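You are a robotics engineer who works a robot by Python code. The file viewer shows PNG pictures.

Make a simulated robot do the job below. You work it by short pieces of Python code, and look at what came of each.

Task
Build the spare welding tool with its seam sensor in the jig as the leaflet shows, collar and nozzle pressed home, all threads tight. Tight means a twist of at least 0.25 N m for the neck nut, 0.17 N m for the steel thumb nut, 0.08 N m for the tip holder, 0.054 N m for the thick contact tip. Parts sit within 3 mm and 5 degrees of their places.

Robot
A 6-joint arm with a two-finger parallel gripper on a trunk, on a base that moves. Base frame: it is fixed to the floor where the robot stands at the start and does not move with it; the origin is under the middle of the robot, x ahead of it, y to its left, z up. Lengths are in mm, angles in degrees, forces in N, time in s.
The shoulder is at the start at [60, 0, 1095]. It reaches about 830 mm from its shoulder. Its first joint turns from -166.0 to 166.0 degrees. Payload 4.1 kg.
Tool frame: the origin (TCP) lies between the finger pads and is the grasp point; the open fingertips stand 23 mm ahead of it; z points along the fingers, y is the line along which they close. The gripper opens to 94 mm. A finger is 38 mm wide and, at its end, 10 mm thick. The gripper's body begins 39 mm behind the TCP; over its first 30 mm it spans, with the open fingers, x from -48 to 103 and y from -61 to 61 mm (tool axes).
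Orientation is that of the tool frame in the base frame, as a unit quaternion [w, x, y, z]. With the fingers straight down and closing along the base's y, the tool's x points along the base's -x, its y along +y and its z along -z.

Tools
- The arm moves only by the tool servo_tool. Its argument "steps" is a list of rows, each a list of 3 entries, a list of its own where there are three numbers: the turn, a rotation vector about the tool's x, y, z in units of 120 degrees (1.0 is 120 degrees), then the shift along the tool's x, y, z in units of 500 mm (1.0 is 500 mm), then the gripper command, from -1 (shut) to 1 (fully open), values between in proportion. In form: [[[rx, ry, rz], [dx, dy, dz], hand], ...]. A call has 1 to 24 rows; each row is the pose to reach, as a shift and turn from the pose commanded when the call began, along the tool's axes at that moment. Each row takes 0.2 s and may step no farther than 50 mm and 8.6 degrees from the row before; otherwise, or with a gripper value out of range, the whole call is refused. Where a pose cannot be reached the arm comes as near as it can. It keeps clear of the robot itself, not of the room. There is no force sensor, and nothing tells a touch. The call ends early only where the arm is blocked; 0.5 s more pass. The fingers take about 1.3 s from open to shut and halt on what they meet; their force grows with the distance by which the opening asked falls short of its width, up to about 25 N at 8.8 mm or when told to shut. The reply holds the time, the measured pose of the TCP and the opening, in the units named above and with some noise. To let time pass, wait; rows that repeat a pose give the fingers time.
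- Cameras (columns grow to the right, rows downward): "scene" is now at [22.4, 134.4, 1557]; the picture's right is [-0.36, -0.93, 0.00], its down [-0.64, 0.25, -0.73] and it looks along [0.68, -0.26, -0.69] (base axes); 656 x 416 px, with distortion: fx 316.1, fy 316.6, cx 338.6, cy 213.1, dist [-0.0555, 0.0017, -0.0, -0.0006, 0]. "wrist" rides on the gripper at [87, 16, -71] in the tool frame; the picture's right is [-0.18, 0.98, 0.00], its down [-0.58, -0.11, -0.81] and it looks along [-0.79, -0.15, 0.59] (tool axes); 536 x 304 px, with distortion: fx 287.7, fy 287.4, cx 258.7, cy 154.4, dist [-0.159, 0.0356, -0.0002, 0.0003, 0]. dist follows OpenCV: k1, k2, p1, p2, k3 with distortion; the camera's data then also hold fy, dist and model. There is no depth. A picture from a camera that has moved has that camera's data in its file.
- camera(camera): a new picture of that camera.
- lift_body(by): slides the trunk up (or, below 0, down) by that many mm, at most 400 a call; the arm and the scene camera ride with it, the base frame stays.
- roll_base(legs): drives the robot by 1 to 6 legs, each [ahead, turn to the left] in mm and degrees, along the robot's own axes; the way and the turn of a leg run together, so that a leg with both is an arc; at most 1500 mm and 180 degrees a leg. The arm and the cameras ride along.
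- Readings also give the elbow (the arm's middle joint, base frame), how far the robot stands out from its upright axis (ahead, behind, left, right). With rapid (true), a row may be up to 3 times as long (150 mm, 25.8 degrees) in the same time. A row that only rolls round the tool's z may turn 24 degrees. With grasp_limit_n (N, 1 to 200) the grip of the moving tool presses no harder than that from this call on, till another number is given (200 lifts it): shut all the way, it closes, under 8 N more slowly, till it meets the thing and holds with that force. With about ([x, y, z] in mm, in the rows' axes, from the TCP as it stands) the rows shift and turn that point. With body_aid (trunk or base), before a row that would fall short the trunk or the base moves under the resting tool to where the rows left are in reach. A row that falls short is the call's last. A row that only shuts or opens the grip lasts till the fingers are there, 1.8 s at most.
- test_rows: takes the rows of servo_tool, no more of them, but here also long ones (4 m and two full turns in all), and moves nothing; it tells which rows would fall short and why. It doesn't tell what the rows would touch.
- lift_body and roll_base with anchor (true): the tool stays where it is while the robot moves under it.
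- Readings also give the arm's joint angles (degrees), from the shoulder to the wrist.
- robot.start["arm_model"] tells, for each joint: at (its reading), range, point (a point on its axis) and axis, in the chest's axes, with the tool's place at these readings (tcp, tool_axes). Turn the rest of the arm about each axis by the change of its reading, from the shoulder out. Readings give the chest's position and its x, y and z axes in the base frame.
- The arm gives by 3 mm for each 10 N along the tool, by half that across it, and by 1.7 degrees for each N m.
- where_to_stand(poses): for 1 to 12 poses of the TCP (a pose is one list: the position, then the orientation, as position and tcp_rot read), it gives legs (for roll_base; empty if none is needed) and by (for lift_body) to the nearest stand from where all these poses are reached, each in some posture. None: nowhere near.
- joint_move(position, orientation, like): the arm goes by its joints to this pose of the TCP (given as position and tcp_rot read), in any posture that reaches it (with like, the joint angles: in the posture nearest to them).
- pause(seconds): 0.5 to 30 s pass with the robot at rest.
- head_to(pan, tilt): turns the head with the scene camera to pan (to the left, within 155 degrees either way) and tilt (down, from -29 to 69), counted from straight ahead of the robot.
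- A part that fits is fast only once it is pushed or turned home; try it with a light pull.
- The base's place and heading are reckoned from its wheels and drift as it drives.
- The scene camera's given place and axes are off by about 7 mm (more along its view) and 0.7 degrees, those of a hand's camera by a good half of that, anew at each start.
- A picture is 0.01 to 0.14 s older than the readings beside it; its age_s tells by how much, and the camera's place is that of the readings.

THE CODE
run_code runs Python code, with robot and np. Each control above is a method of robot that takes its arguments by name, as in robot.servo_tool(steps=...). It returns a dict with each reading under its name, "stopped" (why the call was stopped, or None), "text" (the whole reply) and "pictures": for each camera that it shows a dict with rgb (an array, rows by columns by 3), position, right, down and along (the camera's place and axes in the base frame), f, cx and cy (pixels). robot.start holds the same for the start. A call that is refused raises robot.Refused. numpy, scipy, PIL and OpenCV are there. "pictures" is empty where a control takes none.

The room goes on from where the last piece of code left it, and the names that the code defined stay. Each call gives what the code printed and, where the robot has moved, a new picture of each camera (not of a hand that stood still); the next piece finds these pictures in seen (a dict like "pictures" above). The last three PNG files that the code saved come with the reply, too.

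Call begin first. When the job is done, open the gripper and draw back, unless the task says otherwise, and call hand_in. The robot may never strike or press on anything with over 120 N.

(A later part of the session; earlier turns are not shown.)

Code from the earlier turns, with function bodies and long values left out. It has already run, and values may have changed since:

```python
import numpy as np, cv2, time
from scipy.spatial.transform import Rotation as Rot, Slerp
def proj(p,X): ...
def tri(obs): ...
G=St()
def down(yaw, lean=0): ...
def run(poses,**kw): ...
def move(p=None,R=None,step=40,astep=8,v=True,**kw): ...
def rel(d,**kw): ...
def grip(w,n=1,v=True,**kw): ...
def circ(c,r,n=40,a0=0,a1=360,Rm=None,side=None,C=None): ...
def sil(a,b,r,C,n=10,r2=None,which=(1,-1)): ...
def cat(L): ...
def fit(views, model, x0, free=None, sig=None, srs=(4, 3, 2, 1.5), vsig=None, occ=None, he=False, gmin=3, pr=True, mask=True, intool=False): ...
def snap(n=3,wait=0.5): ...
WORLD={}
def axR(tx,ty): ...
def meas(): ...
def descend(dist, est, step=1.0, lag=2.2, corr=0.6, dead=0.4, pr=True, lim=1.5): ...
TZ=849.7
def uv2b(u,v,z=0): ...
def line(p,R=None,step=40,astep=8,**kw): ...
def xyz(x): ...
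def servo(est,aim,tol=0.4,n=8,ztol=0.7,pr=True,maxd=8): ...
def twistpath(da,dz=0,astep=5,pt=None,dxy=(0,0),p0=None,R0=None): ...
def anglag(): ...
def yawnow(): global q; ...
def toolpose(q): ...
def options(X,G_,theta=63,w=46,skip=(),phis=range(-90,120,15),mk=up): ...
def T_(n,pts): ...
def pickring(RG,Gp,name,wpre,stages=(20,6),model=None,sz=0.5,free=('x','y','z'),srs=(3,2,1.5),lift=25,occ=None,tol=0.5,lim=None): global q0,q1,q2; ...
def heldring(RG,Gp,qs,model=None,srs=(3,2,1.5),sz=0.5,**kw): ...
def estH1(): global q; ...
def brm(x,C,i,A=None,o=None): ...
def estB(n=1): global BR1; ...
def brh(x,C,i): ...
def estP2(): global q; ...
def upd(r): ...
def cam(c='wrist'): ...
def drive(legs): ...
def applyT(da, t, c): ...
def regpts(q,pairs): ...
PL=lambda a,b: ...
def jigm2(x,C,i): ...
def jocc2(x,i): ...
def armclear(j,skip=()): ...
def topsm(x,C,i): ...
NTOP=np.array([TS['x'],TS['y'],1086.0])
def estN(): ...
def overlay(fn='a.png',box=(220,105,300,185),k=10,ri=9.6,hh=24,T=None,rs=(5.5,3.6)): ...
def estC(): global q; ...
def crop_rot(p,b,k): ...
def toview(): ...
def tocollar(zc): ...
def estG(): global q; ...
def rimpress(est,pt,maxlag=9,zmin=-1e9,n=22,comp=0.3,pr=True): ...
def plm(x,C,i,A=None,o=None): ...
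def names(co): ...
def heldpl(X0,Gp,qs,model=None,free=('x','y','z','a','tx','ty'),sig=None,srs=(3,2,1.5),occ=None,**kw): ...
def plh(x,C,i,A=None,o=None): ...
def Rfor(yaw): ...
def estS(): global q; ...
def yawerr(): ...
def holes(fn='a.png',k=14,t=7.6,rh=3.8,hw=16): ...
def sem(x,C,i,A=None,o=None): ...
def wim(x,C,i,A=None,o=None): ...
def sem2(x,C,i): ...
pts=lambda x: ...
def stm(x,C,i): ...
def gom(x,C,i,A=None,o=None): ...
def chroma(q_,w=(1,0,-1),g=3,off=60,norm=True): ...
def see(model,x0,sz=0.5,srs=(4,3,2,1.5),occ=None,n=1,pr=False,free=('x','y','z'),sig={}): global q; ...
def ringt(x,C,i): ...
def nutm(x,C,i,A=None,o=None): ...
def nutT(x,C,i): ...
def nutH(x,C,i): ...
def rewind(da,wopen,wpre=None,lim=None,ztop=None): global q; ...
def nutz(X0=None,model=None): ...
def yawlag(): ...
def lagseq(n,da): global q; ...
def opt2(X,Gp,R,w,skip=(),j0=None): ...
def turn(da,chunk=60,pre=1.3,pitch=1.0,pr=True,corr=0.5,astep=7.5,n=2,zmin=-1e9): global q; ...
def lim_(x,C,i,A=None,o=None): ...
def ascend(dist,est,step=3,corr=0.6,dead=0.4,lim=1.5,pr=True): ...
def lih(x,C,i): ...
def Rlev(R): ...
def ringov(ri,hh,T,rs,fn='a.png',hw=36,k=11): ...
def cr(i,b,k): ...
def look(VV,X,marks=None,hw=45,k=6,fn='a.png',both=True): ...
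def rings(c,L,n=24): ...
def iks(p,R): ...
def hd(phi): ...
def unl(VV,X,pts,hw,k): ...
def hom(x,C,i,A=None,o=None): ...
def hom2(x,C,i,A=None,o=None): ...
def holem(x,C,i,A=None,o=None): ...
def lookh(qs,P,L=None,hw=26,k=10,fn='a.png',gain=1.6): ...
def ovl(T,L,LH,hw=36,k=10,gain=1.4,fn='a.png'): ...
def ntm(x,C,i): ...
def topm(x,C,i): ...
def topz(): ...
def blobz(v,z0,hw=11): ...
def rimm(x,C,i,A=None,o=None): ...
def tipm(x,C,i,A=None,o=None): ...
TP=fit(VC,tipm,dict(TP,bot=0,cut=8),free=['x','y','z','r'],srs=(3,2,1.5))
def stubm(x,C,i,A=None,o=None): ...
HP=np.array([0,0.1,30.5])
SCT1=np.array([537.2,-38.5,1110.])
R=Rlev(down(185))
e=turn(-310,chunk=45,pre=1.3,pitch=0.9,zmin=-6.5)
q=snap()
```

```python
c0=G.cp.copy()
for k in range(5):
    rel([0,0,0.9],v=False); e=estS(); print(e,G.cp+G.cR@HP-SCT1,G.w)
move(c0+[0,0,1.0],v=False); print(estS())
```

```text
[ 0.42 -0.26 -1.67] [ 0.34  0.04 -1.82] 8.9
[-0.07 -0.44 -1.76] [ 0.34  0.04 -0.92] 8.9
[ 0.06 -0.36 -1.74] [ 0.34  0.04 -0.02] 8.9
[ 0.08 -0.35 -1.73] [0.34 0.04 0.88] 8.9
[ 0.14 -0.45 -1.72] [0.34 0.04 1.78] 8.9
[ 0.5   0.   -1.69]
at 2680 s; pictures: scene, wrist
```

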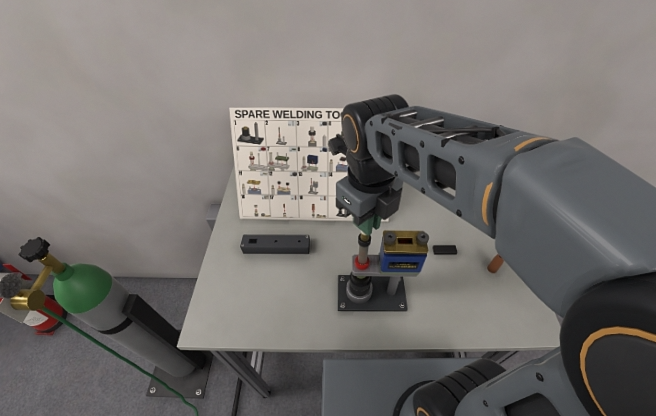

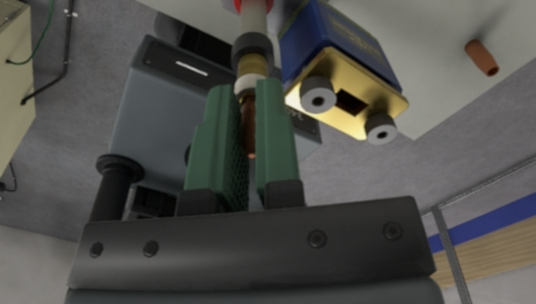

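```python
def tiptop(v,z0):
    m=lambda x,C,i: cat([circ(xyz(x),2.0,8,side=(130,230),C=C),seg_(x,C,1),seg_(x,C,-1)]) if False else cat([circ(xyz(x),2.1,10,side=(120,240),C=C)])
    x=fit([chroma(v)],m,dict(x=SCT1[0],y=SCT1[1],z=z0),free=['x','y','z'],sig=dict(x=.1,y=.1),srs=(5,3,2),pr=False); return round(x['z']-1110,2)
VS=[]
for k in range(4):
    rewind(300,18,ztop=-1.5); VS.append(q)
    e=turn(-300,chunk=60,pre=1.0,pitch=1.0,zmin=-4.5,pr=False); print(k,e,G.ws,'lag',yawlag())
    if np.ptp(G.ws)>0.15: break
VS.append(snap())
look(VS,SCT1+[0,0,14],rings(SCT1,[(2,1137),(9,1109.5)]),hw=48,k=4)
```

```text
regripped [ 0.51 -0.49 -1.09] w 9.1 j7 -139.1
0 [ 0.59  1.04 -1.87] [9.1, 9.1, 9.1, 9.1, 9.1, 9.1] lag -0.0718218422761787
regripped [-0.16 -0.43 -2.41] w 9.1 j7 -139.1
1 [ 0.81  0.41 -3.68] [9.1, 9.1, 9.1, 9.1, 9.1, 9.1] lag -0.12465297116726456
regripped [-0.42 -0.79 -2.17] w 9.2 j7 -139.0
2 [ 0.34 -0.19 -3.52] [9.2, 9.2, 9.2, 9.2, 9.2, 9.2] lag 0.029726847715920907
regripped [ 0.25  0.14 -1.74] w 8.8 j7 -138.7
3 [ 0.51  0.24 -3.94] [8.8, 8.7, 9.2, 9.2, 8.7, 9.0] lag 0.2862911199544684
at 2767 s; pictures: scene, wrist, a.png
```

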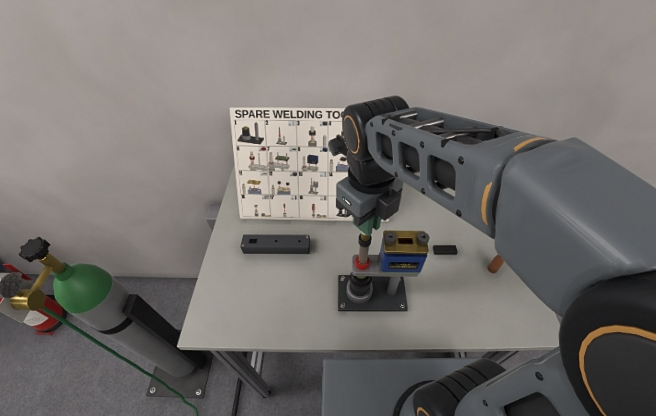

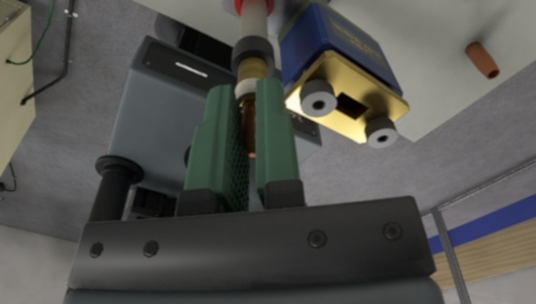

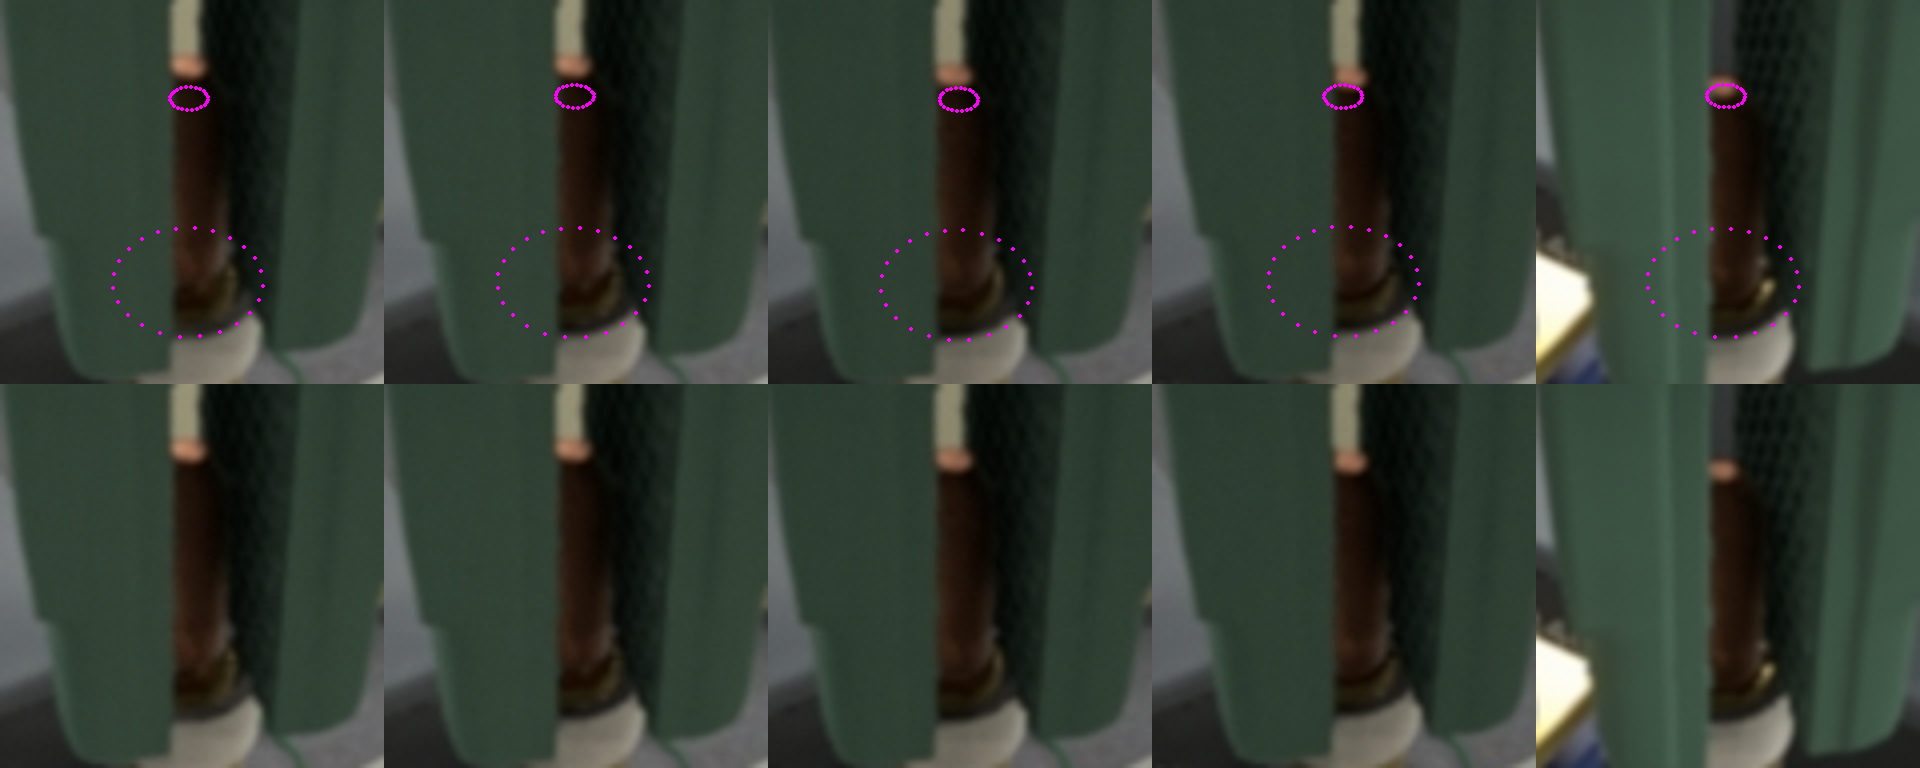

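```python
rewind(300,18,ztop=-2.5); qa=q
L=lagseq(12,-20); print(L.T, L.mean(0))
rewind(240,18,ztop=-2.5); qb=q
L=lagseq(8,-20); print(L.T, L.mean(0))
grip(24,v=False); L0=lagseq(5,-20); print('free',L0.T,L0.mean(0)); VT=[snap()]; print(G.j)
rel([0,0,22],step=8,v=False); VT.append(snap())
run(twistpath(100,0,astep=20,pt=np.zeros(3))); VT.append(snap())
run(twistpath(100,0,astep=20,pt=np.zeros(3))); VT.append(snap()); print(G.j)
look([qa,qb]+VT,SCT1+[0,0,14],rings(SCT1,[(2,1138),(5,1110),(9,1109.5)]),hw=48,k=3)
look(VT[1:],SCT1+[0,0,4],None,hw=52,k=6,fn='b.png')
```

```text
regripped [-0.09 -0.42 -2.71] w 8.9 j7 -139.1
[[ 0.19 -0.13  0.42  0.29  0.14  0.18 -0.05  0.08 -0.01 -0.03 -0.17  0.33]
 [ 0.24 -0.13  0.46  0.3   0.24  0.17 -0.07  0.18 -0.08  0.01 -0.07  0.35]
 [ 8.9   8.9   9.    9.    9.    9.    9.    8.7   8.7   8.7   8.7   8.8 ]] [0.1  0.13 8.87]
regripped [ 0.06 -0.36 -2.16] w 8.9 j7 -138.8
[[ 0.44  0.34  0.17 -0.12  0.14 -0.12  0.06 -0.15]
 [ 0.36  0.3   0.26 -0.15  0.13 -0.07  0.1  -0.12]
 [ 8.9   8.9   8.9   9.2   9.2   9.2   9.2   9.1 ]] [0.09 0.1  9.08]
free [[ 0.1   0.08 -0.02  0.01 -0.12]
 [ 0.08  0.06 -0.06  0.07 -0.2 ]
 [24.   24.   24.   24.   24.  ]] [ 0.01 -0.01 24.  ]
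[-22.8  -9.4   0.  121.5  -0.1  67.4 121.4]
[-22.4  -9.7   0.  118.    0.4  72.4 -79.2]
at 2821 s; pictures: scene, wrist, a.png, b.png
```

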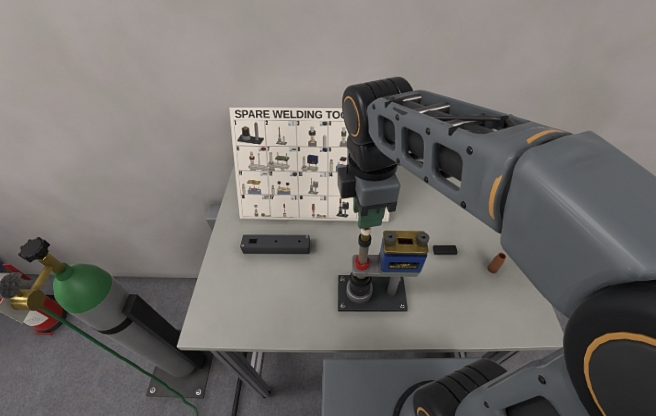

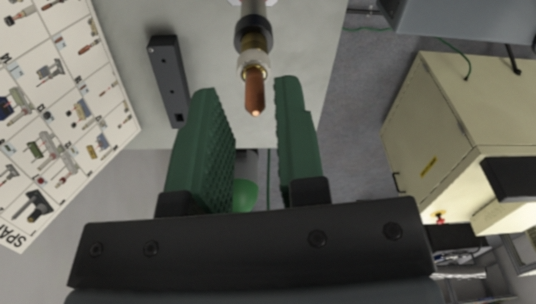

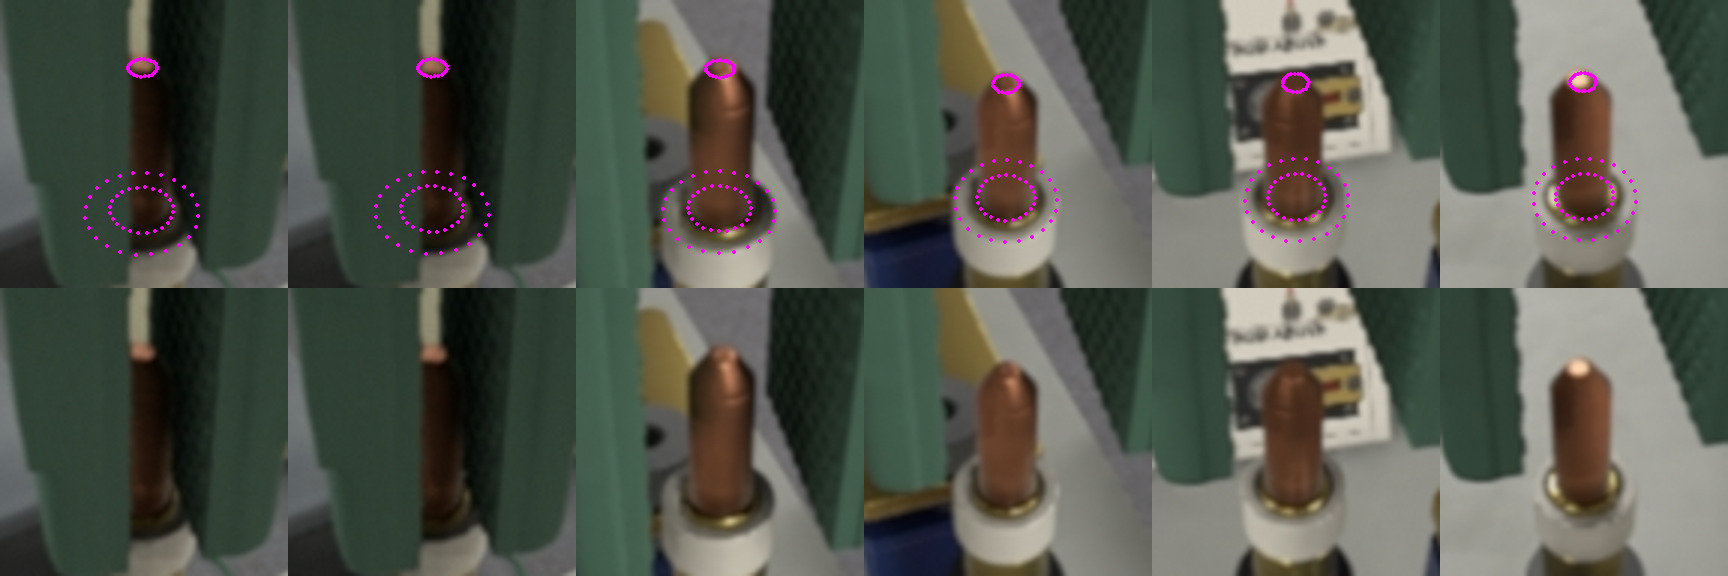

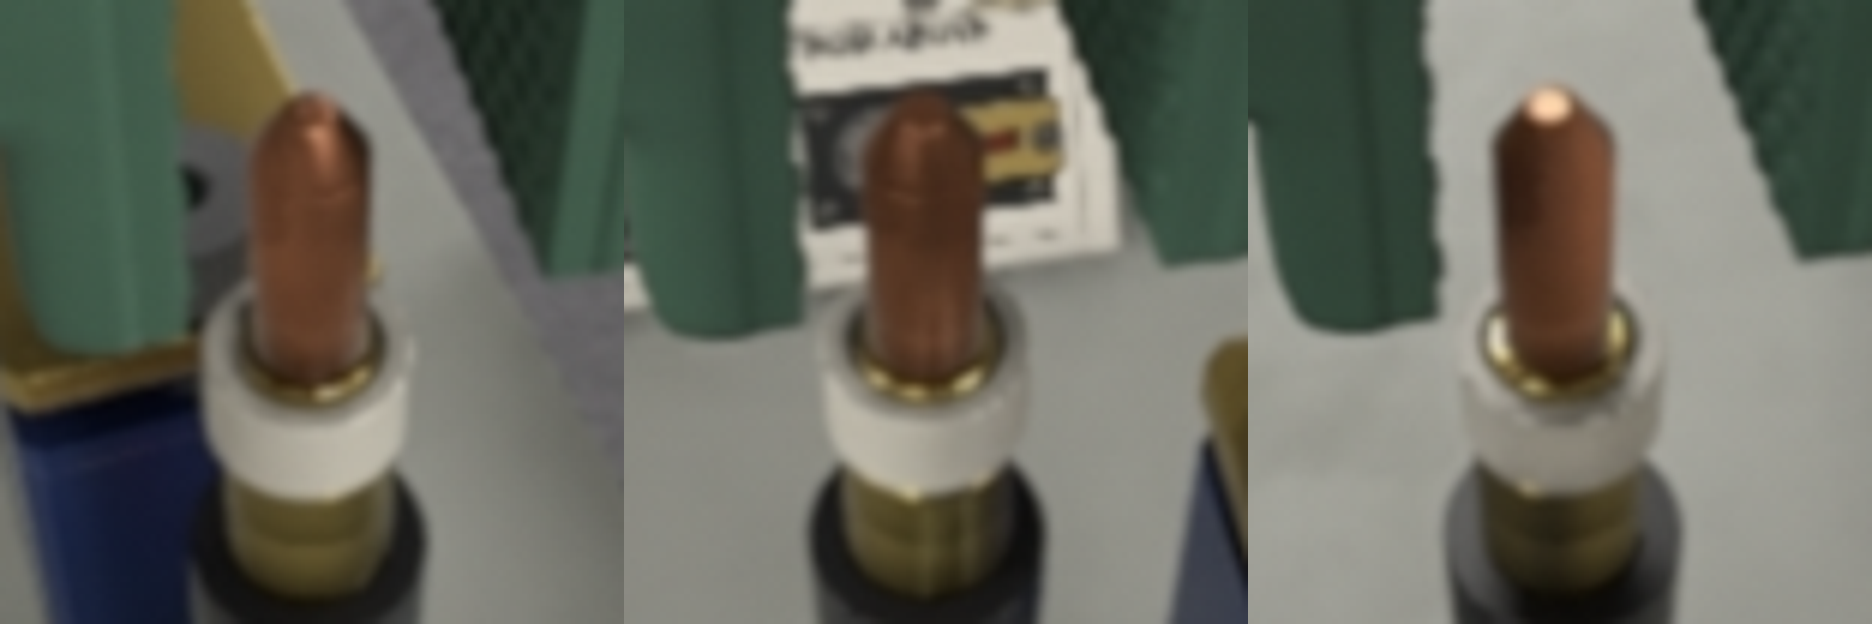

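```python
x=fit(VT[1:],tipm,dict(TP,x=SCT1[0],y=SCT1[1],z=1138,r=5.1),free=['x','y','z','r'],srs=(3,2,1.5)); TTIP=xyz(x); print(TTIP)
WORLD['ctip']=('c',NTOP[0],NTOP[1],5,1110,1138.5)
XN=uv2b(579.3,-504.6,912.4); print(XN)
line(G.cp+[0,0,45],step=30,minc=3)
line([650,-300,1180],down(90),step=40,minc=8)
VN=[]
line(XN+[0,0,32],down(100),step=40,minc=6); grip(44,v=False); VN.append(snap()); print(G.j)
for yw in (20,-60,-140):
    line(XN+[0,0,32],down(yw),step=40,minc=6); VN.append(snap())
print(G.j)
look(VN,XN-[0,0,25],None,hw=58,k=4)
```

```text
x=536.81(0.04) y=-38.16(0.05) z=1138.41(0.13) r=4.75(0.03) | n 108 med 0.09
[ 536.81  -38.16 1138.41]
[ 680.66 -356.25  912.4 ]
[  32.    27.6    0.   113.     0.2   39.7 -118.7]
[ 32.1  27.3   0.  113.2   0.4  39.7 121.1]
at 2835 s; pictures: scene, wrist, a.png
```

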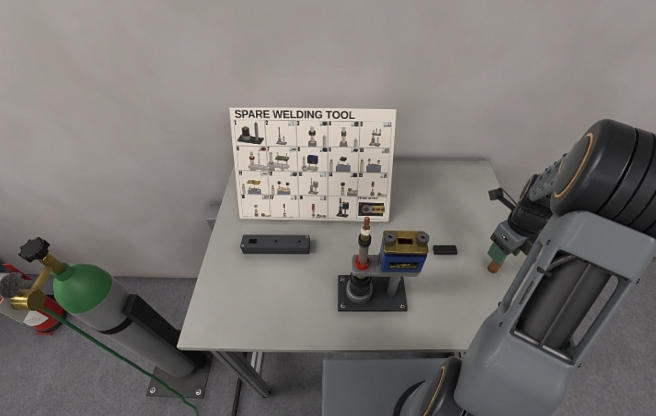

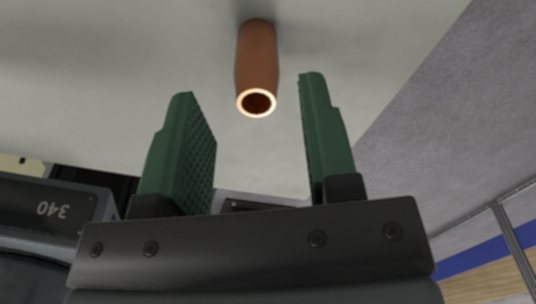

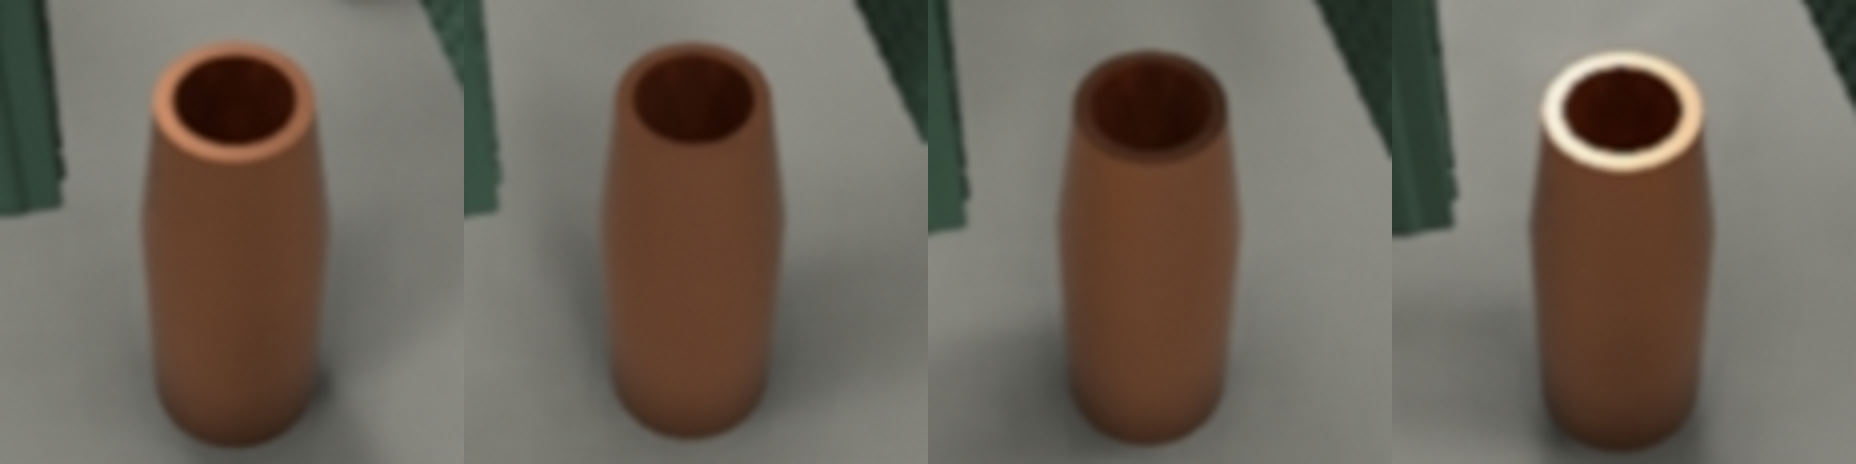

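```python
def nozm(x,C,i,A=None,o=None):
    A=(np.eye(3) if A is None else A)@axR(x['lx'],x['ly']); o=xyz(x) if o is None else o; a=A[:,2]
    L=[circ(o,x['ri'],20,Rm=A),circ(o,x['rt'],14,side=(100,260),C=C,Rm=A),sil(o-a*(x['hc']+2),o-a*(x['h']-3),x['r'],C,16)]
    if x.get('bot',1): L.append(circ(o-a*(x['h']-.2),x['r']-.1,14,side=(-60,60),C=C,Rm=A))
    return cat(L)
r_=tri(unl(VN,XN-[0,0,25],[(235,100),(693,98),(1150,106),(1622,110)],58,4)); print(r_)
NZ=dict(x=r_[0][0],y=r_[0][1],z=r_[0][2],lx=0,ly=0,rt=9,ri=7,hc=20,r=12,h=r_[0][2]-TZ)
NZ=fit(VN,nozm,NZ,free=['x','y','z','r','h','rt','ri'],srs=(3,2,1.5)); print(NZ,NZ['z']-NZ['h'])
x=fit(VN,nozm,NZ,free=['x','y','z','r','h','lx','ly'],srs=(2,1.5))
look(VN,XN-[0,0,25],rings(xyz(NZ),[(NZ['rt'],NZ['z']),(NZ['ri'],NZ['z']),(NZ['r'],NZ['z']-NZ['hc']),(NZ['r'],NZ['z']-NZ['h'])],20),hw=58,k=4,both=False)
```

```text
(array([ 681.61, -356.02,  912.02]), [0.11, 0.19, 0.21, 0.14])
x=681.54(0.03) y=-356.04(0.03) z=912.13(0.06) r=12.23(0.03) h=62.33(0.16) rt=9.42(0.08) ri=7.21(0.04) | n 315 med 0.17
{'x': np.float64(681.5420957905952), 'y': np.float64(-356.04350943331406), 'z': np.float64(912.1344710391553), 'lx': 0, 'ly': 0, 'rt': np.float64(9.419717542393762), 'ri': np.float64(7.2142839514207004), 'hc': 20, 'r': np.float64(12.231521883491403), 'h': np.float64(62.326015261333964)} 849.8084557778213
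x=681.48(0.05) y=-356.02(0.05) z=912.14(0.05) r=12.23(0.03) h=62.38(0.16) lx=-0.15(0.08) ly=0.05(0.08) | n 314 med 0.17
at 2835 s; pictures: a.png
```

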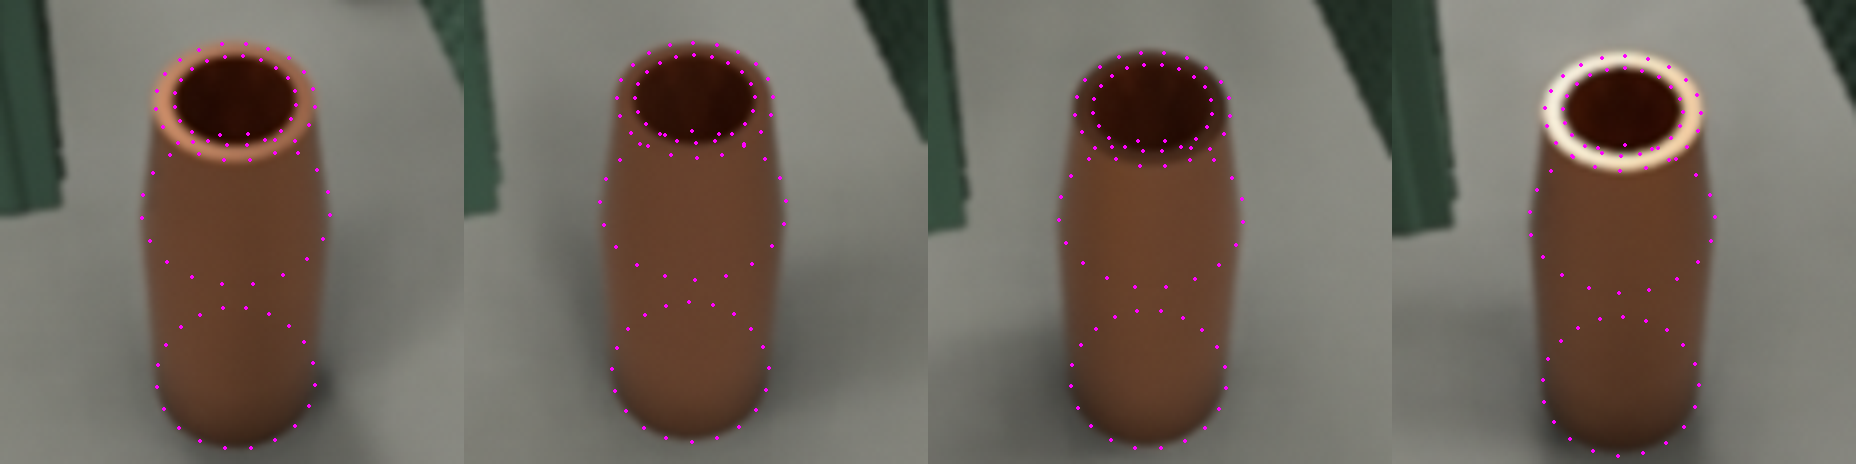

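```python
GZ=np.array([0,0.1,-19.]); R=down(0)
print(proj(q,(q['P']+q['Rt']@GZ)[None]))
WORLD['nozzle']=('c',NZ['x'],NZ['y'],12.3,TZ,912.3)
line(XN+[0,0,32],R,step=40,minc=5)
grip(38,v=False)
HP=GZ.copy(); SCT1=xyz(NZ)
line(SCT1+[0,0,46]-R@HP,R,step=20,minc=2,skip=('nozzle',)); servo(estS,[0,0,46],tol=0.7,ztol=1.5,pr=False,n=3)
line(G.cp-[0,0,43],step=10,minc=2,skip=('nozzle',)); e=servo(estS,[0,0,0],tol=0.35,ztol=0.7,pr=True,n=8); q0=snap()
grip(29,v=False); grip(0); q1=snap(); G.AH=q1['Rt'].T; HA=G.AH[:,2].copy(); print(estS())
rel([0,0,30],step=8,v=False); q2=snap(); WORLD.pop('nozzle',None)
x0=dict(NZ,x=0,y=0,z=0)
xf=fit([q2],lambda x,C,i:nozm(x,C,i,A=G.AH,o=GZ+G.AH@xyz(x)),x0,free=['x','y','z','lx','ly'],sig=dict(z=.4,lx=.5,ly=.5),intool=True,srs=(3,2,1.5)); HPn=GZ+G.AH@xyz(xf); print(HPn)
lookh([q0,q1,q2],HPn+G.AH@[0,0,-25],[(9.4,25),(7.2,25),(12.2,5),(12.2,-37.3)],hw=75,k=4,gain=1.3)
```

```text
[[251.31 191.55]]
  servo [0.36 0.99 3.5 ]
  servo [-0.62  1.31  0.36]
  servo [-0.37 -1.39 -0.69]
  servo [0.46 0.23 0.33]
  servo [0.47 0.23 0.32]
  servo [0.47 0.23 0.32]
  servo [0.47 0.23 0.32]
  servo [-0.41 -0.74  0.22]
  servo [ 0.44 -0.25  0.17]
grip p [ 680.89 -356.05  893.1 ] yaw -0.2 w 24.5 e [ 1.05  1.47 -2.62] ea [ 0.23  0.46 -0.2 ] j [ 32.3  34.1 112.9   0.1  33.4 -18.7]
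[ 0.43 -0.23  0.13]
x=-0.48(0.32) y=0.03(0.10) z=-0.25(0.19) lx=0.07(0.22) ly=0.02(0.13) | n 57 med 0.09
[  0.48   0.13 -18.75]
at 2857 s; pictures: scene, wrist, a.png
```

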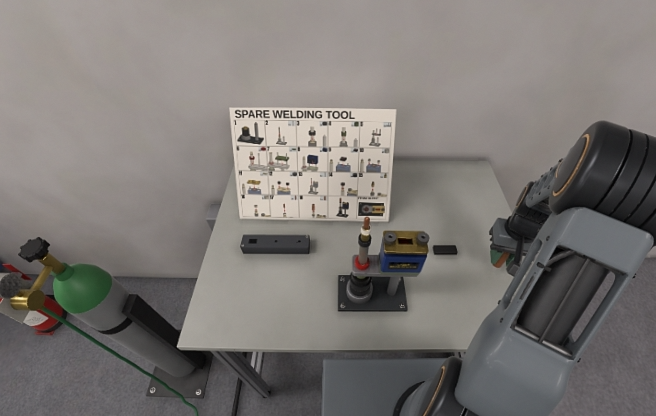

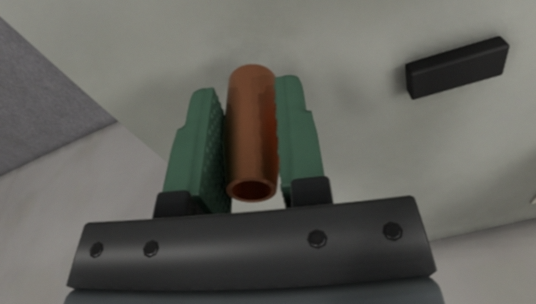

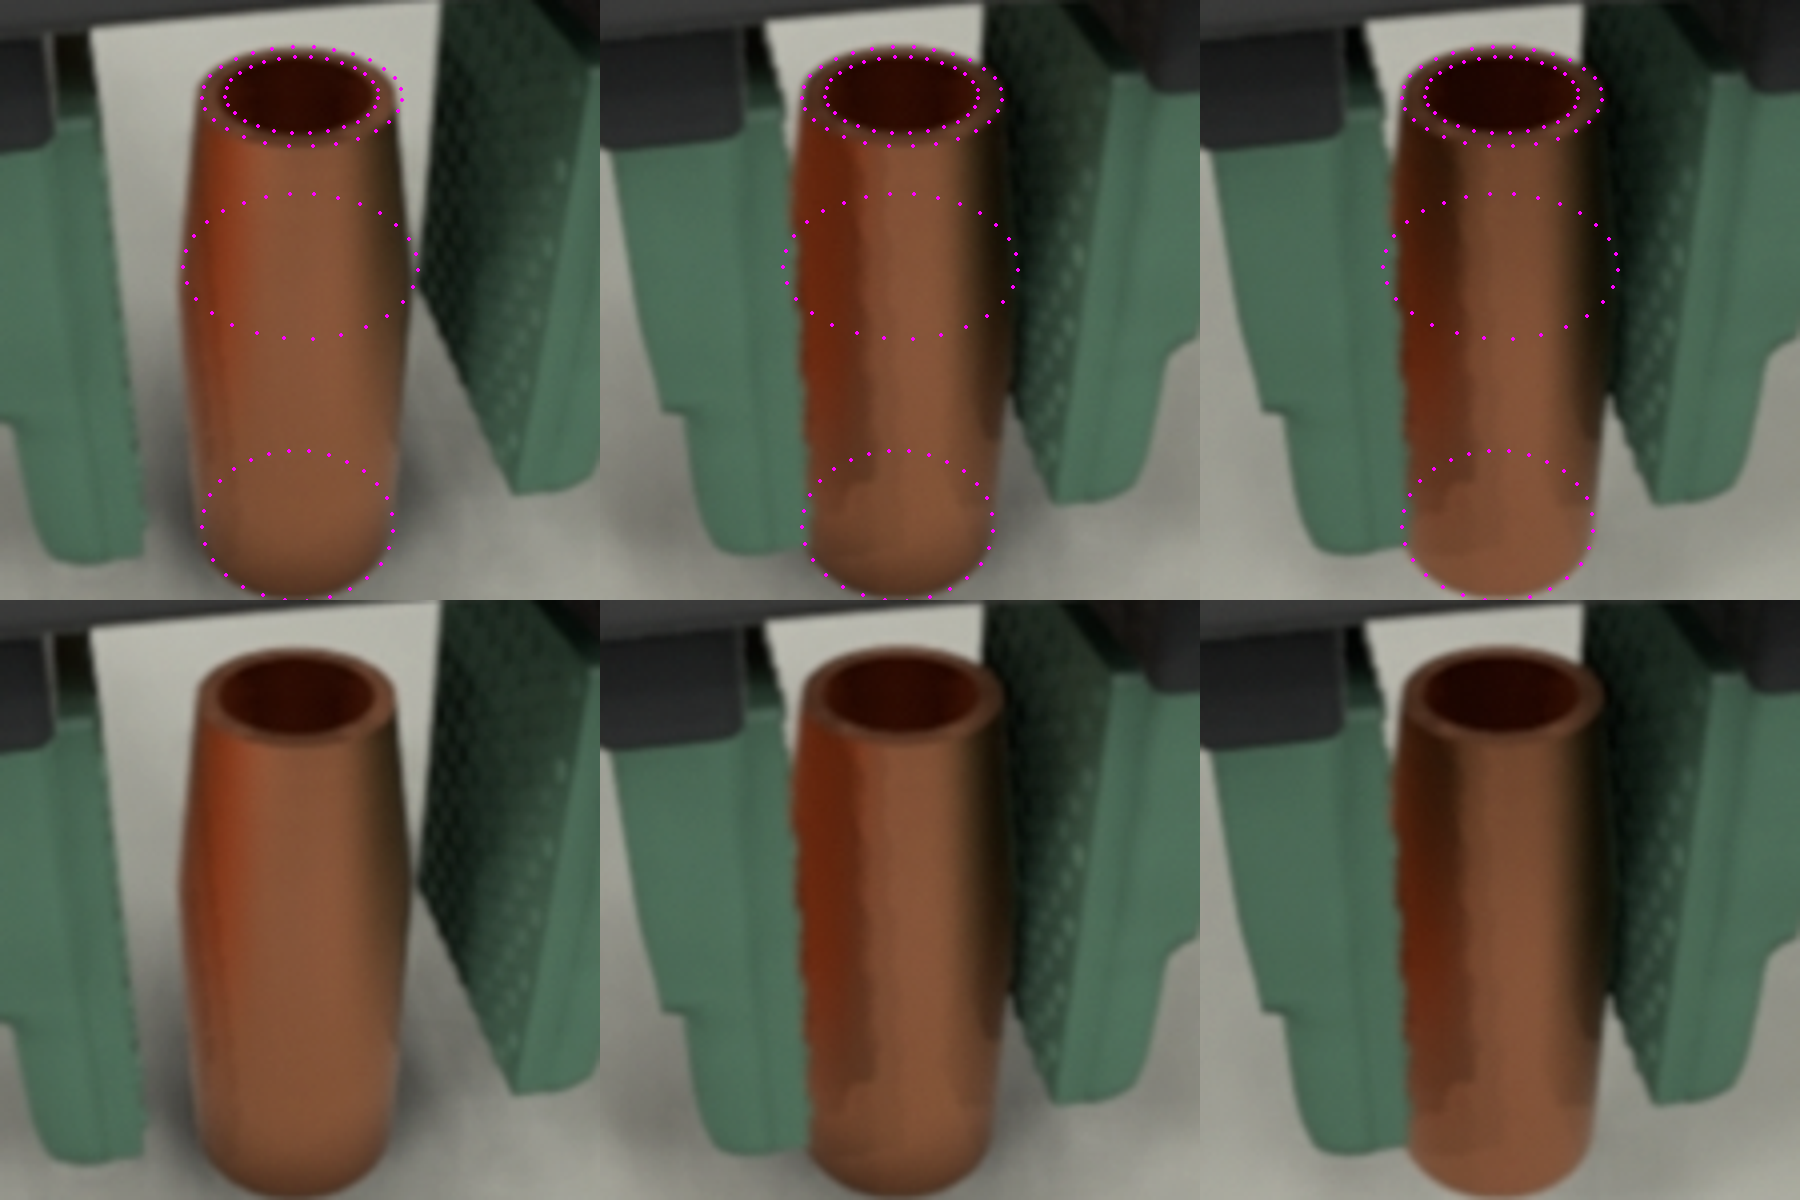

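```python
HTOP=np.array([0.45,0.13,-18.8]); HP=HTOP-62.3*HA; print(HP)
SCT1=np.array([537.1,-38.4,1079.])
line(G.cp+[0,0,200],step=40,minc=8)
R=Rlev(down(20))
line([640,-280,1215],R,step=40,minc=8)
line(SCT1+[0,0,90]-R@HP,R,step=40,minc=8)
e=servo(estS,[0,0,82],tol=0.6,ztol=1.5,pr=True,maxd=14,n=4); qa=snap(); print(G.j,anglag())
x=fit([qa],lambda x,C,i:cat([circ(xyz(x),9.05,16,side=(-75,75),C=C),sil(xyz(x)+[0,0,1],xyz(x)+[0,0,9],9.05,C,6)]),dict(x=SCT1[0],y=SCT1[1],z=1099.6),free=['x','y','z'],sig=dict(z=.3,x=.7,y=.7),srs=(3,2,1.5)); print(xyz(x)-SCT1)
look([qa],SCT1+[0,0,50],np.concatenate([rings(SCT1,[(2,1138.4),(9,1109.5),(9,1099.5),(12,1079)]),circ(qa['P']+qa['Rt']@HP,12.2,40)[0]]),hw=50,k=6)
```

```text
[ 0.05 -0.1  43.5 ]
  servo [0.55 1.46 6.5 ]
  servo [1.14 0.1  1.14]
  servo [-0.65 -0.36 -0.58]
  servo [ 0.2  -1.29 -0.86]
  servo [-0.2   0.36 -0.84]
[-22.1 -11.2   0.  112.    0.8  79.7  15.6] [ 0.31  0.42 -0.1 ]
x=536.69(0.17) y=-37.85(0.12) z=1099.57(0.29) | n 26 med 0.14
[-0.41  0.55 20.57]
at 2866 s; pictures: scene, wrist, a.png
```

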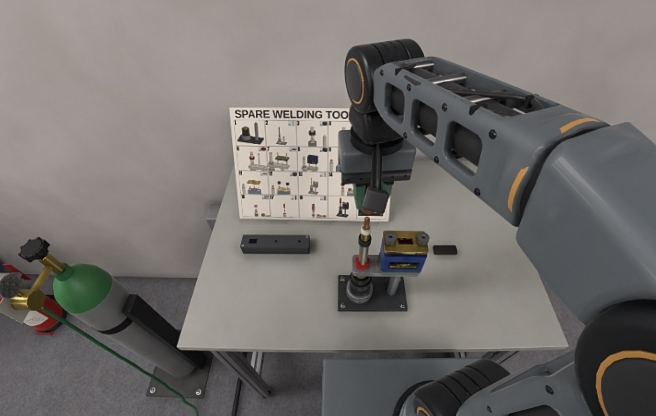

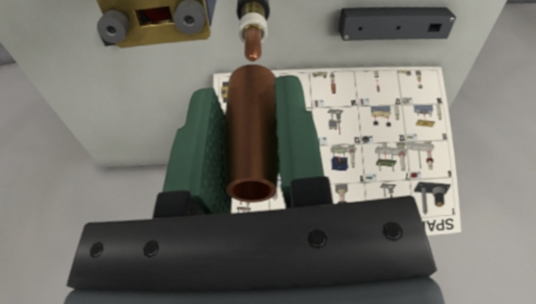

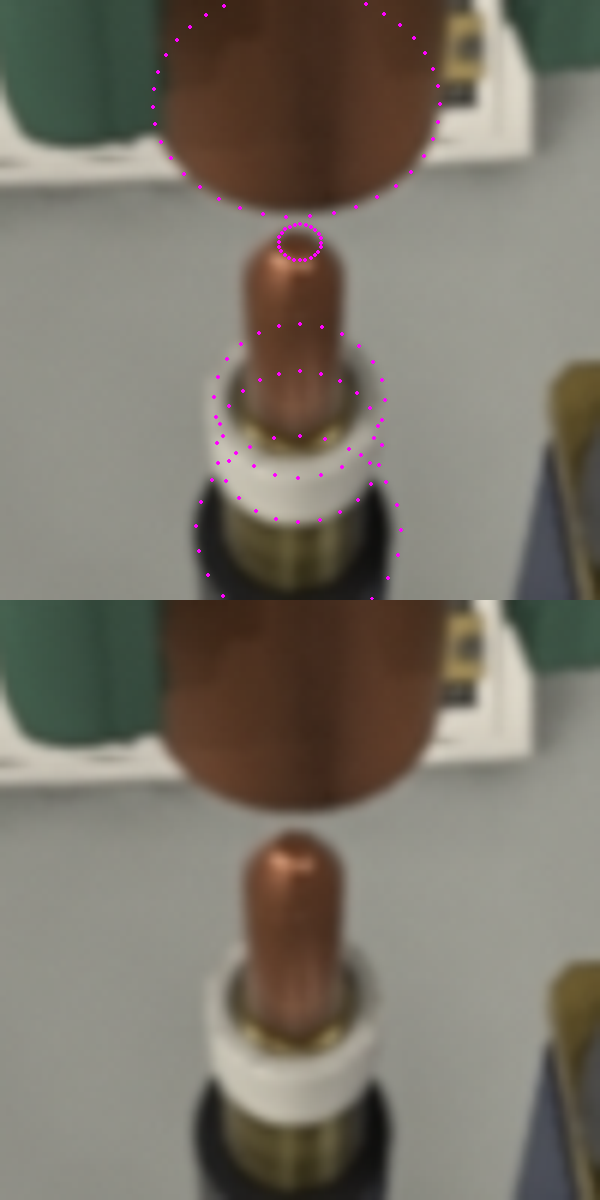

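```python
SCT1=SCT1+[-0.3,0.5,0]
descend(45,estS,step=7.5,lag=3.2,pr=True,lim=2)
e=servo(estS,[0,0,33.5],tol=0.35,ztol=0.9,pr=True,n=6); qa=snap()
x=fit([qa],lambda x,C,i:cat([circ(xyz(x),9.05,16,side=(-70,70),C=C),circ(xyz(x)+[0,0,-34.5],11.9,16,side=(-85,85),C=C)]),dict(x=SCT1[0],y=SCT1[1],z=1099.6),free=['x','y','z'],sig=dict(z=.3,x=.7,y=.7),srs=(3,2,1.5)); print(xyz(x)-SCT1)
look([qa],SCT1+[0,0,20],np.concatenate([rings(SCT1,[(9,1109.5),(9,1099.5),(12,1079),(12,1065)]),circ(qa['P']+qa['Rt']@HP,12.2,40)[0]]),hw=44,k=7)
```

```text
e [ 1.24 -0.04 73.37] lag -0.31 cmd [ 0.   0.  -7.5] w 24.5
  e [ 0.1  -0.27 66.65] lag 0.47 cmd [ -0.74   0.   -15.  ] w 24.5
  e [ 0.13  0.52 58.87] lag 0.19 cmd [ -0.74   0.   -22.5 ] w 24.5
  e [ 0.14  0.3  51.47] lag 0.29 cmd [ -0.74  -0.31 -30.  ] w 24.5
  e [-0.7   0.73 44.05] lag 0.37 cmd [ -0.74  -0.31 -37.5 ] w 24.5
  e [-0.42 -0.84 36.87] lag 0.70 cmd [ -0.32  -0.75 -45.  ] w 24.5
  servo [-0.42 -0.84  3.37]
  servo [0.03 0.35 0.37]
x=537.08(0.19) y=-37.96(0.14) z=1099.51(0.29) | n 32 med 0.33
[ 0.28 -0.06 20.51]
at 2875 s; pictures: scene, wrist, a.png
```

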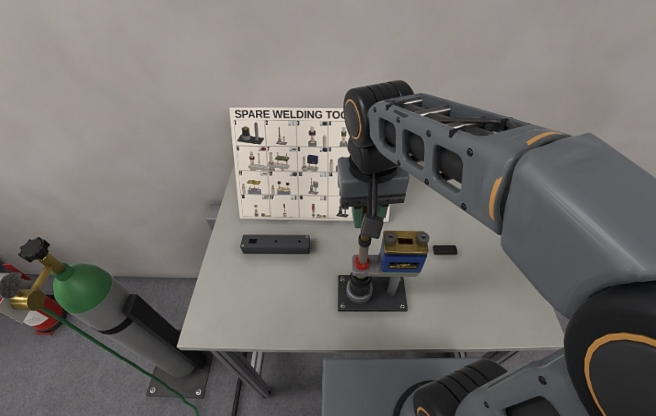

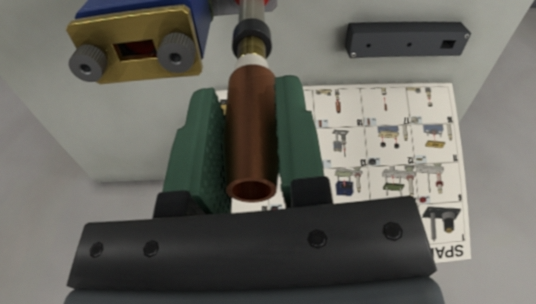

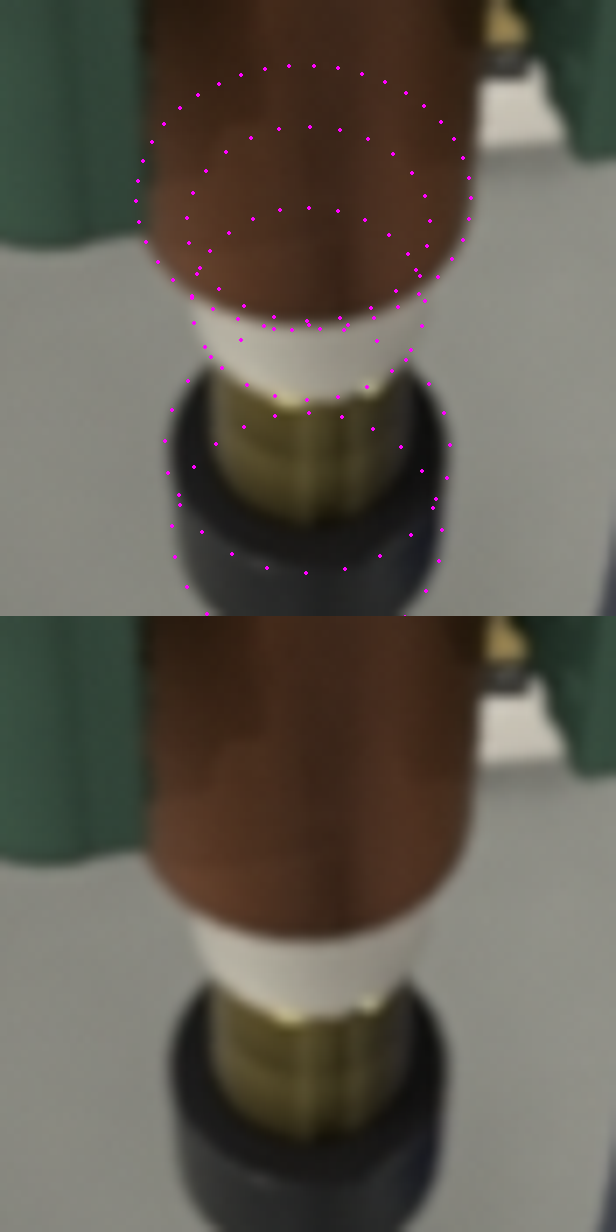

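```python
SCT1=SCT1+[0.15,-0.1,0]
ok=descend(10,estS,step=1.0,lag=2.4)
if ok: ok=descend(26,estS,step=1.3,lag=2.6)
qa=snap()
def nozhand(v):
    xf=fit([v],lambda x,C,i:nozm(x,C,i,A=G.AH,o=HTOP+G.AH@xyz(x)),dict(NZ,x=0,y=0,z=0,bot=0),free=['x','y','z'],sig=dict(x=.2,y=.2),intool=True,srs=(4,3,2,1.5),pr=False); return xyz(xf)
print(nozhand(qa))
look([qa],SCT1+[0,0,5],np.concatenate([rings(SCT1,[(12,1079),(12,1065)]),circ(qa['P']+qa['Rt']@HP,12.2,40)[0]]),hw=44,k=7)
```

```text
e [ 0.06  0.65 33.74] lag 0.87 cmd [ 0.   -0.28 -1.  ] w 24.5
  e [ 0.04  0.03 32.63] lag 0.75 cmd [ 0.   -0.67 -2.  ] w 24.5
  e [ 0.15  0.02 31.46] lag 0.59 cmd [ 0.   -0.67 -3.  ] w 24.5
  e [-0.33  0.16 30.96] lag 1.08 cmd [ 0.   -0.67 -4.  ] w 24.5
  e [-0.05  0.17 29.71] lag 0.84 cmd [ 0.   -0.67 -5.  ] w 24.5
  e [-0.17 -0.86 28.13] lag 0.26 cmd [ 0.   -0.67 -6.  ] w 24.5
  e [ 0.03 -0.58 27.03] lag 0.16 cmd [ 0.   -0.15 -7.  ] w 24.5
  e [-0.28 -0.29 26.52] lag 0.65 cmd [ 0.   0.2 -8. ] w 24.5
  e [-0.42  0.29 25.24] lag 0.37 cmd [ 0.   0.2 -9. ] w 24.5
  e [-0.63  0.65 24.76] lag 0.89 cmd [  0.25   0.2  -10.  ] w 24.5
  e [ 0.58  0.27 22.4 ] lag -1.44 cmd [ 0.39 -0.36 -1.3 ] w 24.5
  e [ 0.44  0.13 22.02] lag -0.52 cmd [ 0.04 -0.36 -2.6 ] w 24.5
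  e [ 0.27 -0.05 20.1 ] lag -1.15 cmd [-0.22 -0.36 -3.9 ] w 24.5
  e [ 0.08  0.41 19.89] lag -0.06 cmd [-0.22 -0.36 -5.2 ] w 24.5
  e [-0.62  0.17 18.59] lag -0.06 cmd [-0.22 -0.61 -6.5 ] w 24.5
  e [ 0.2   0.44 17.47] lag 0.12 cmd [ 0.15 -0.61 -7.8 ] w 24.5
  e [-0.71  0.48 15.3 ] lag -0.74 cmd [ 0.15 -0.88 -9.1 ] w 24.5
  e [ 0.15  0.   14.85] lag 0.11 cmd [  0.57  -1.17 -10.4 ] w 24.5
  e [ 0.38 -0.15 13.21] lag -0.24 cmd [  0.57  -1.17 -11.7 ] w 24.5
  e [ 0.24 -0.01 11.42] lag -0.73 cmd [  0.57  -1.17 -13.  ] w 24.5
  e [ 0.01  0.25 10.05] lag -0.79 cmd [  0.57  -1.17 -14.3 ] w 24.5
  e [ 0.45 -0.58  9.18] lag -0.37 cmd [  0.57  -1.17 -15.6 ] w 24.5
  e [ 0.21 -0.39  7.48] lag -0.77 cmd [  0.3   -0.82 -16.9 ] w 24.5
  e [ 0.41 -0.31  6.86] lag -0.08 cmd [  0.3   -0.82 -18.2 ] w 24.5
  e [ 0.34 -0.4   6.34] lag 0.70 cmd [  0.05  -0.82 -19.5 ] w 24.5
  e [ 0.25 -0.26  5.36] lag 1.01 cmd [  0.05  -0.82 -20.8 ] w 24.5
  e [ 0.45 -0.13  5.3 ] lag 2.25 cmd [  0.05  -0.82 -22.1 ] w 24.5
  e [ 0.01 -0.49  5.01] lag 3.27 cmd [ -0.22  -0.82 -23.4 ] w 24.5
  lagging: stop
[0.03 0.   0.05]
at 2904 s; pictures: scene, wrist, a.png
```

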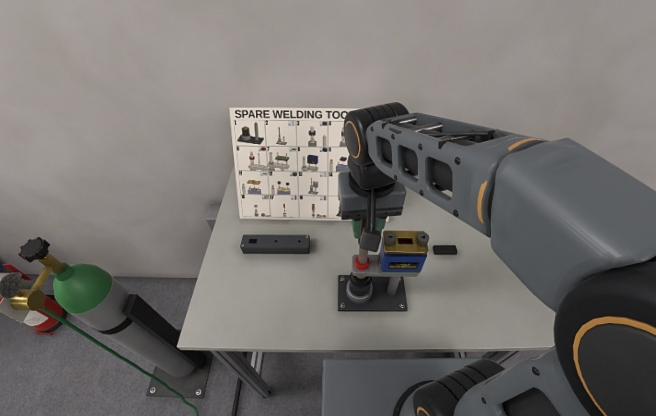

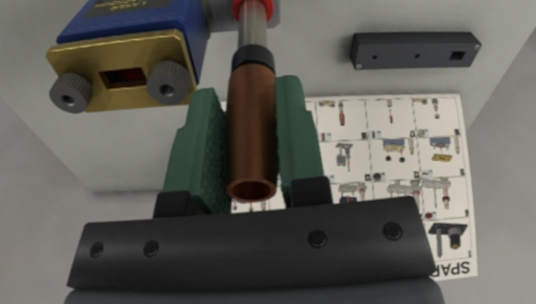

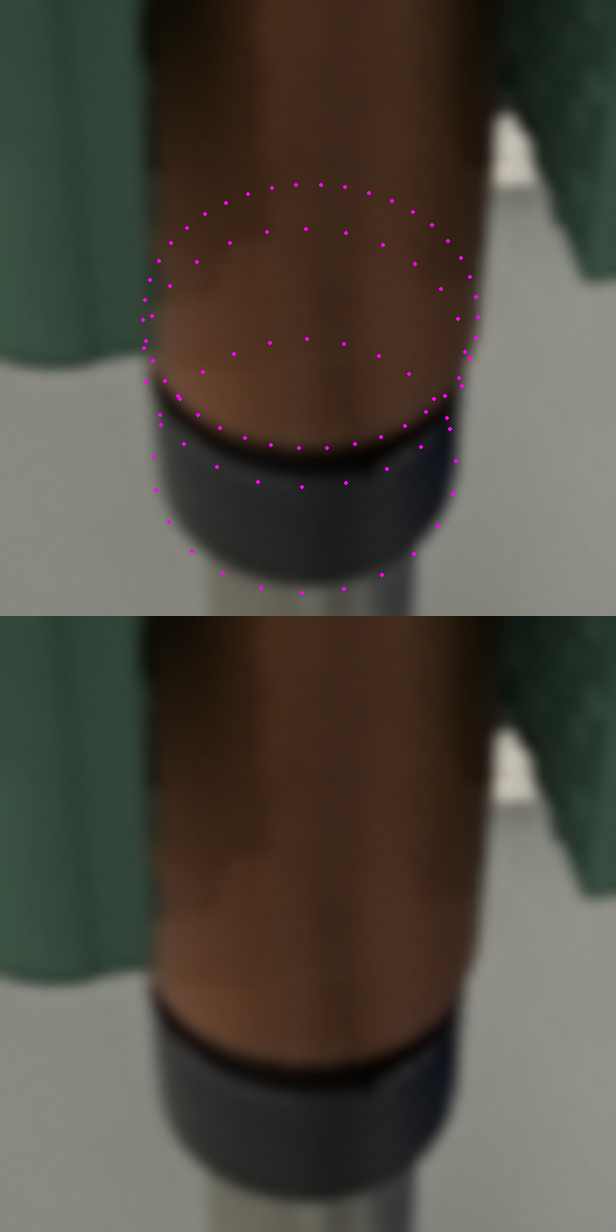

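```python
c0=G.cp.copy(); e0=estS(); off=e0[2]-(G.cp+G.cR@HP-SCT1)[2]; print(e0,off)
for k in range(12):
    rel([0,0,-1.],v=False); e=estS(); sl=nozhand(q)[2]; lg=e[2]-(G.cp+G.cR@HP-SCT1)[2]-off+3.3
    print(e,'lag %.1f slip %.1f nozzle %.1f'%(lg,sl,e[2]+sl),G.w)
    if sl>2.0 or lg>11: break
qa=snap()
look([qa],SCT1+[0,0,5],np.concatenate([rings(SCT1,[(12,1079),(12,1065)])]),hw=44,k=7)
```

```text
[ 0.01 -0.48  5.01] 3.325602494447594
[ 0.4  -0.27  3.61] lag 2.9 slip 0.0 nozzle 3.6 24.5
[ 0.4  -0.27  3.55] lag 3.8 slip 0.0 nozzle 3.6 24.5
[ 0.52 -0.1   2.89] lag 4.2 slip 0.0 nozzle 2.9 24.5
[ 0.42 -0.32  1.07] lag 3.4 slip 0.0 nozzle 1.1 24.5
[-0.25 -0.19 -0.4 ] lag 2.9 slip -0.0 nozzle -0.4 24.5
[ 0.36 -0.19 -0.41] lag 3.9 slip -0.0 nozzle -0.4 24.5
[ 0.13  0.09 -0.42] lag 4.9 slip -0.0 nozzle -0.4 24.5
[ 0.32  0.26 -0.42] lag 5.9 slip -0.0 nozzle -0.4 24.5
[ 0.24  0.2  -0.92] lag 6.4 slip 0.3 nozzle -0.6 24.5
[ 0.49  0.24 -1.15] lag 7.1 slip 0.6 nozzle -0.6 24.5
[ 0.69 -0.38 -2.43] lag 6.9 slip 1.8 nozzle -0.6 24.6
[ 0.1  -0.31 -3.52] lag 6.8 slip 1.6 nozzle -1.9 24.6
at 2916 s; pictures: scene, wrist, a.png
```

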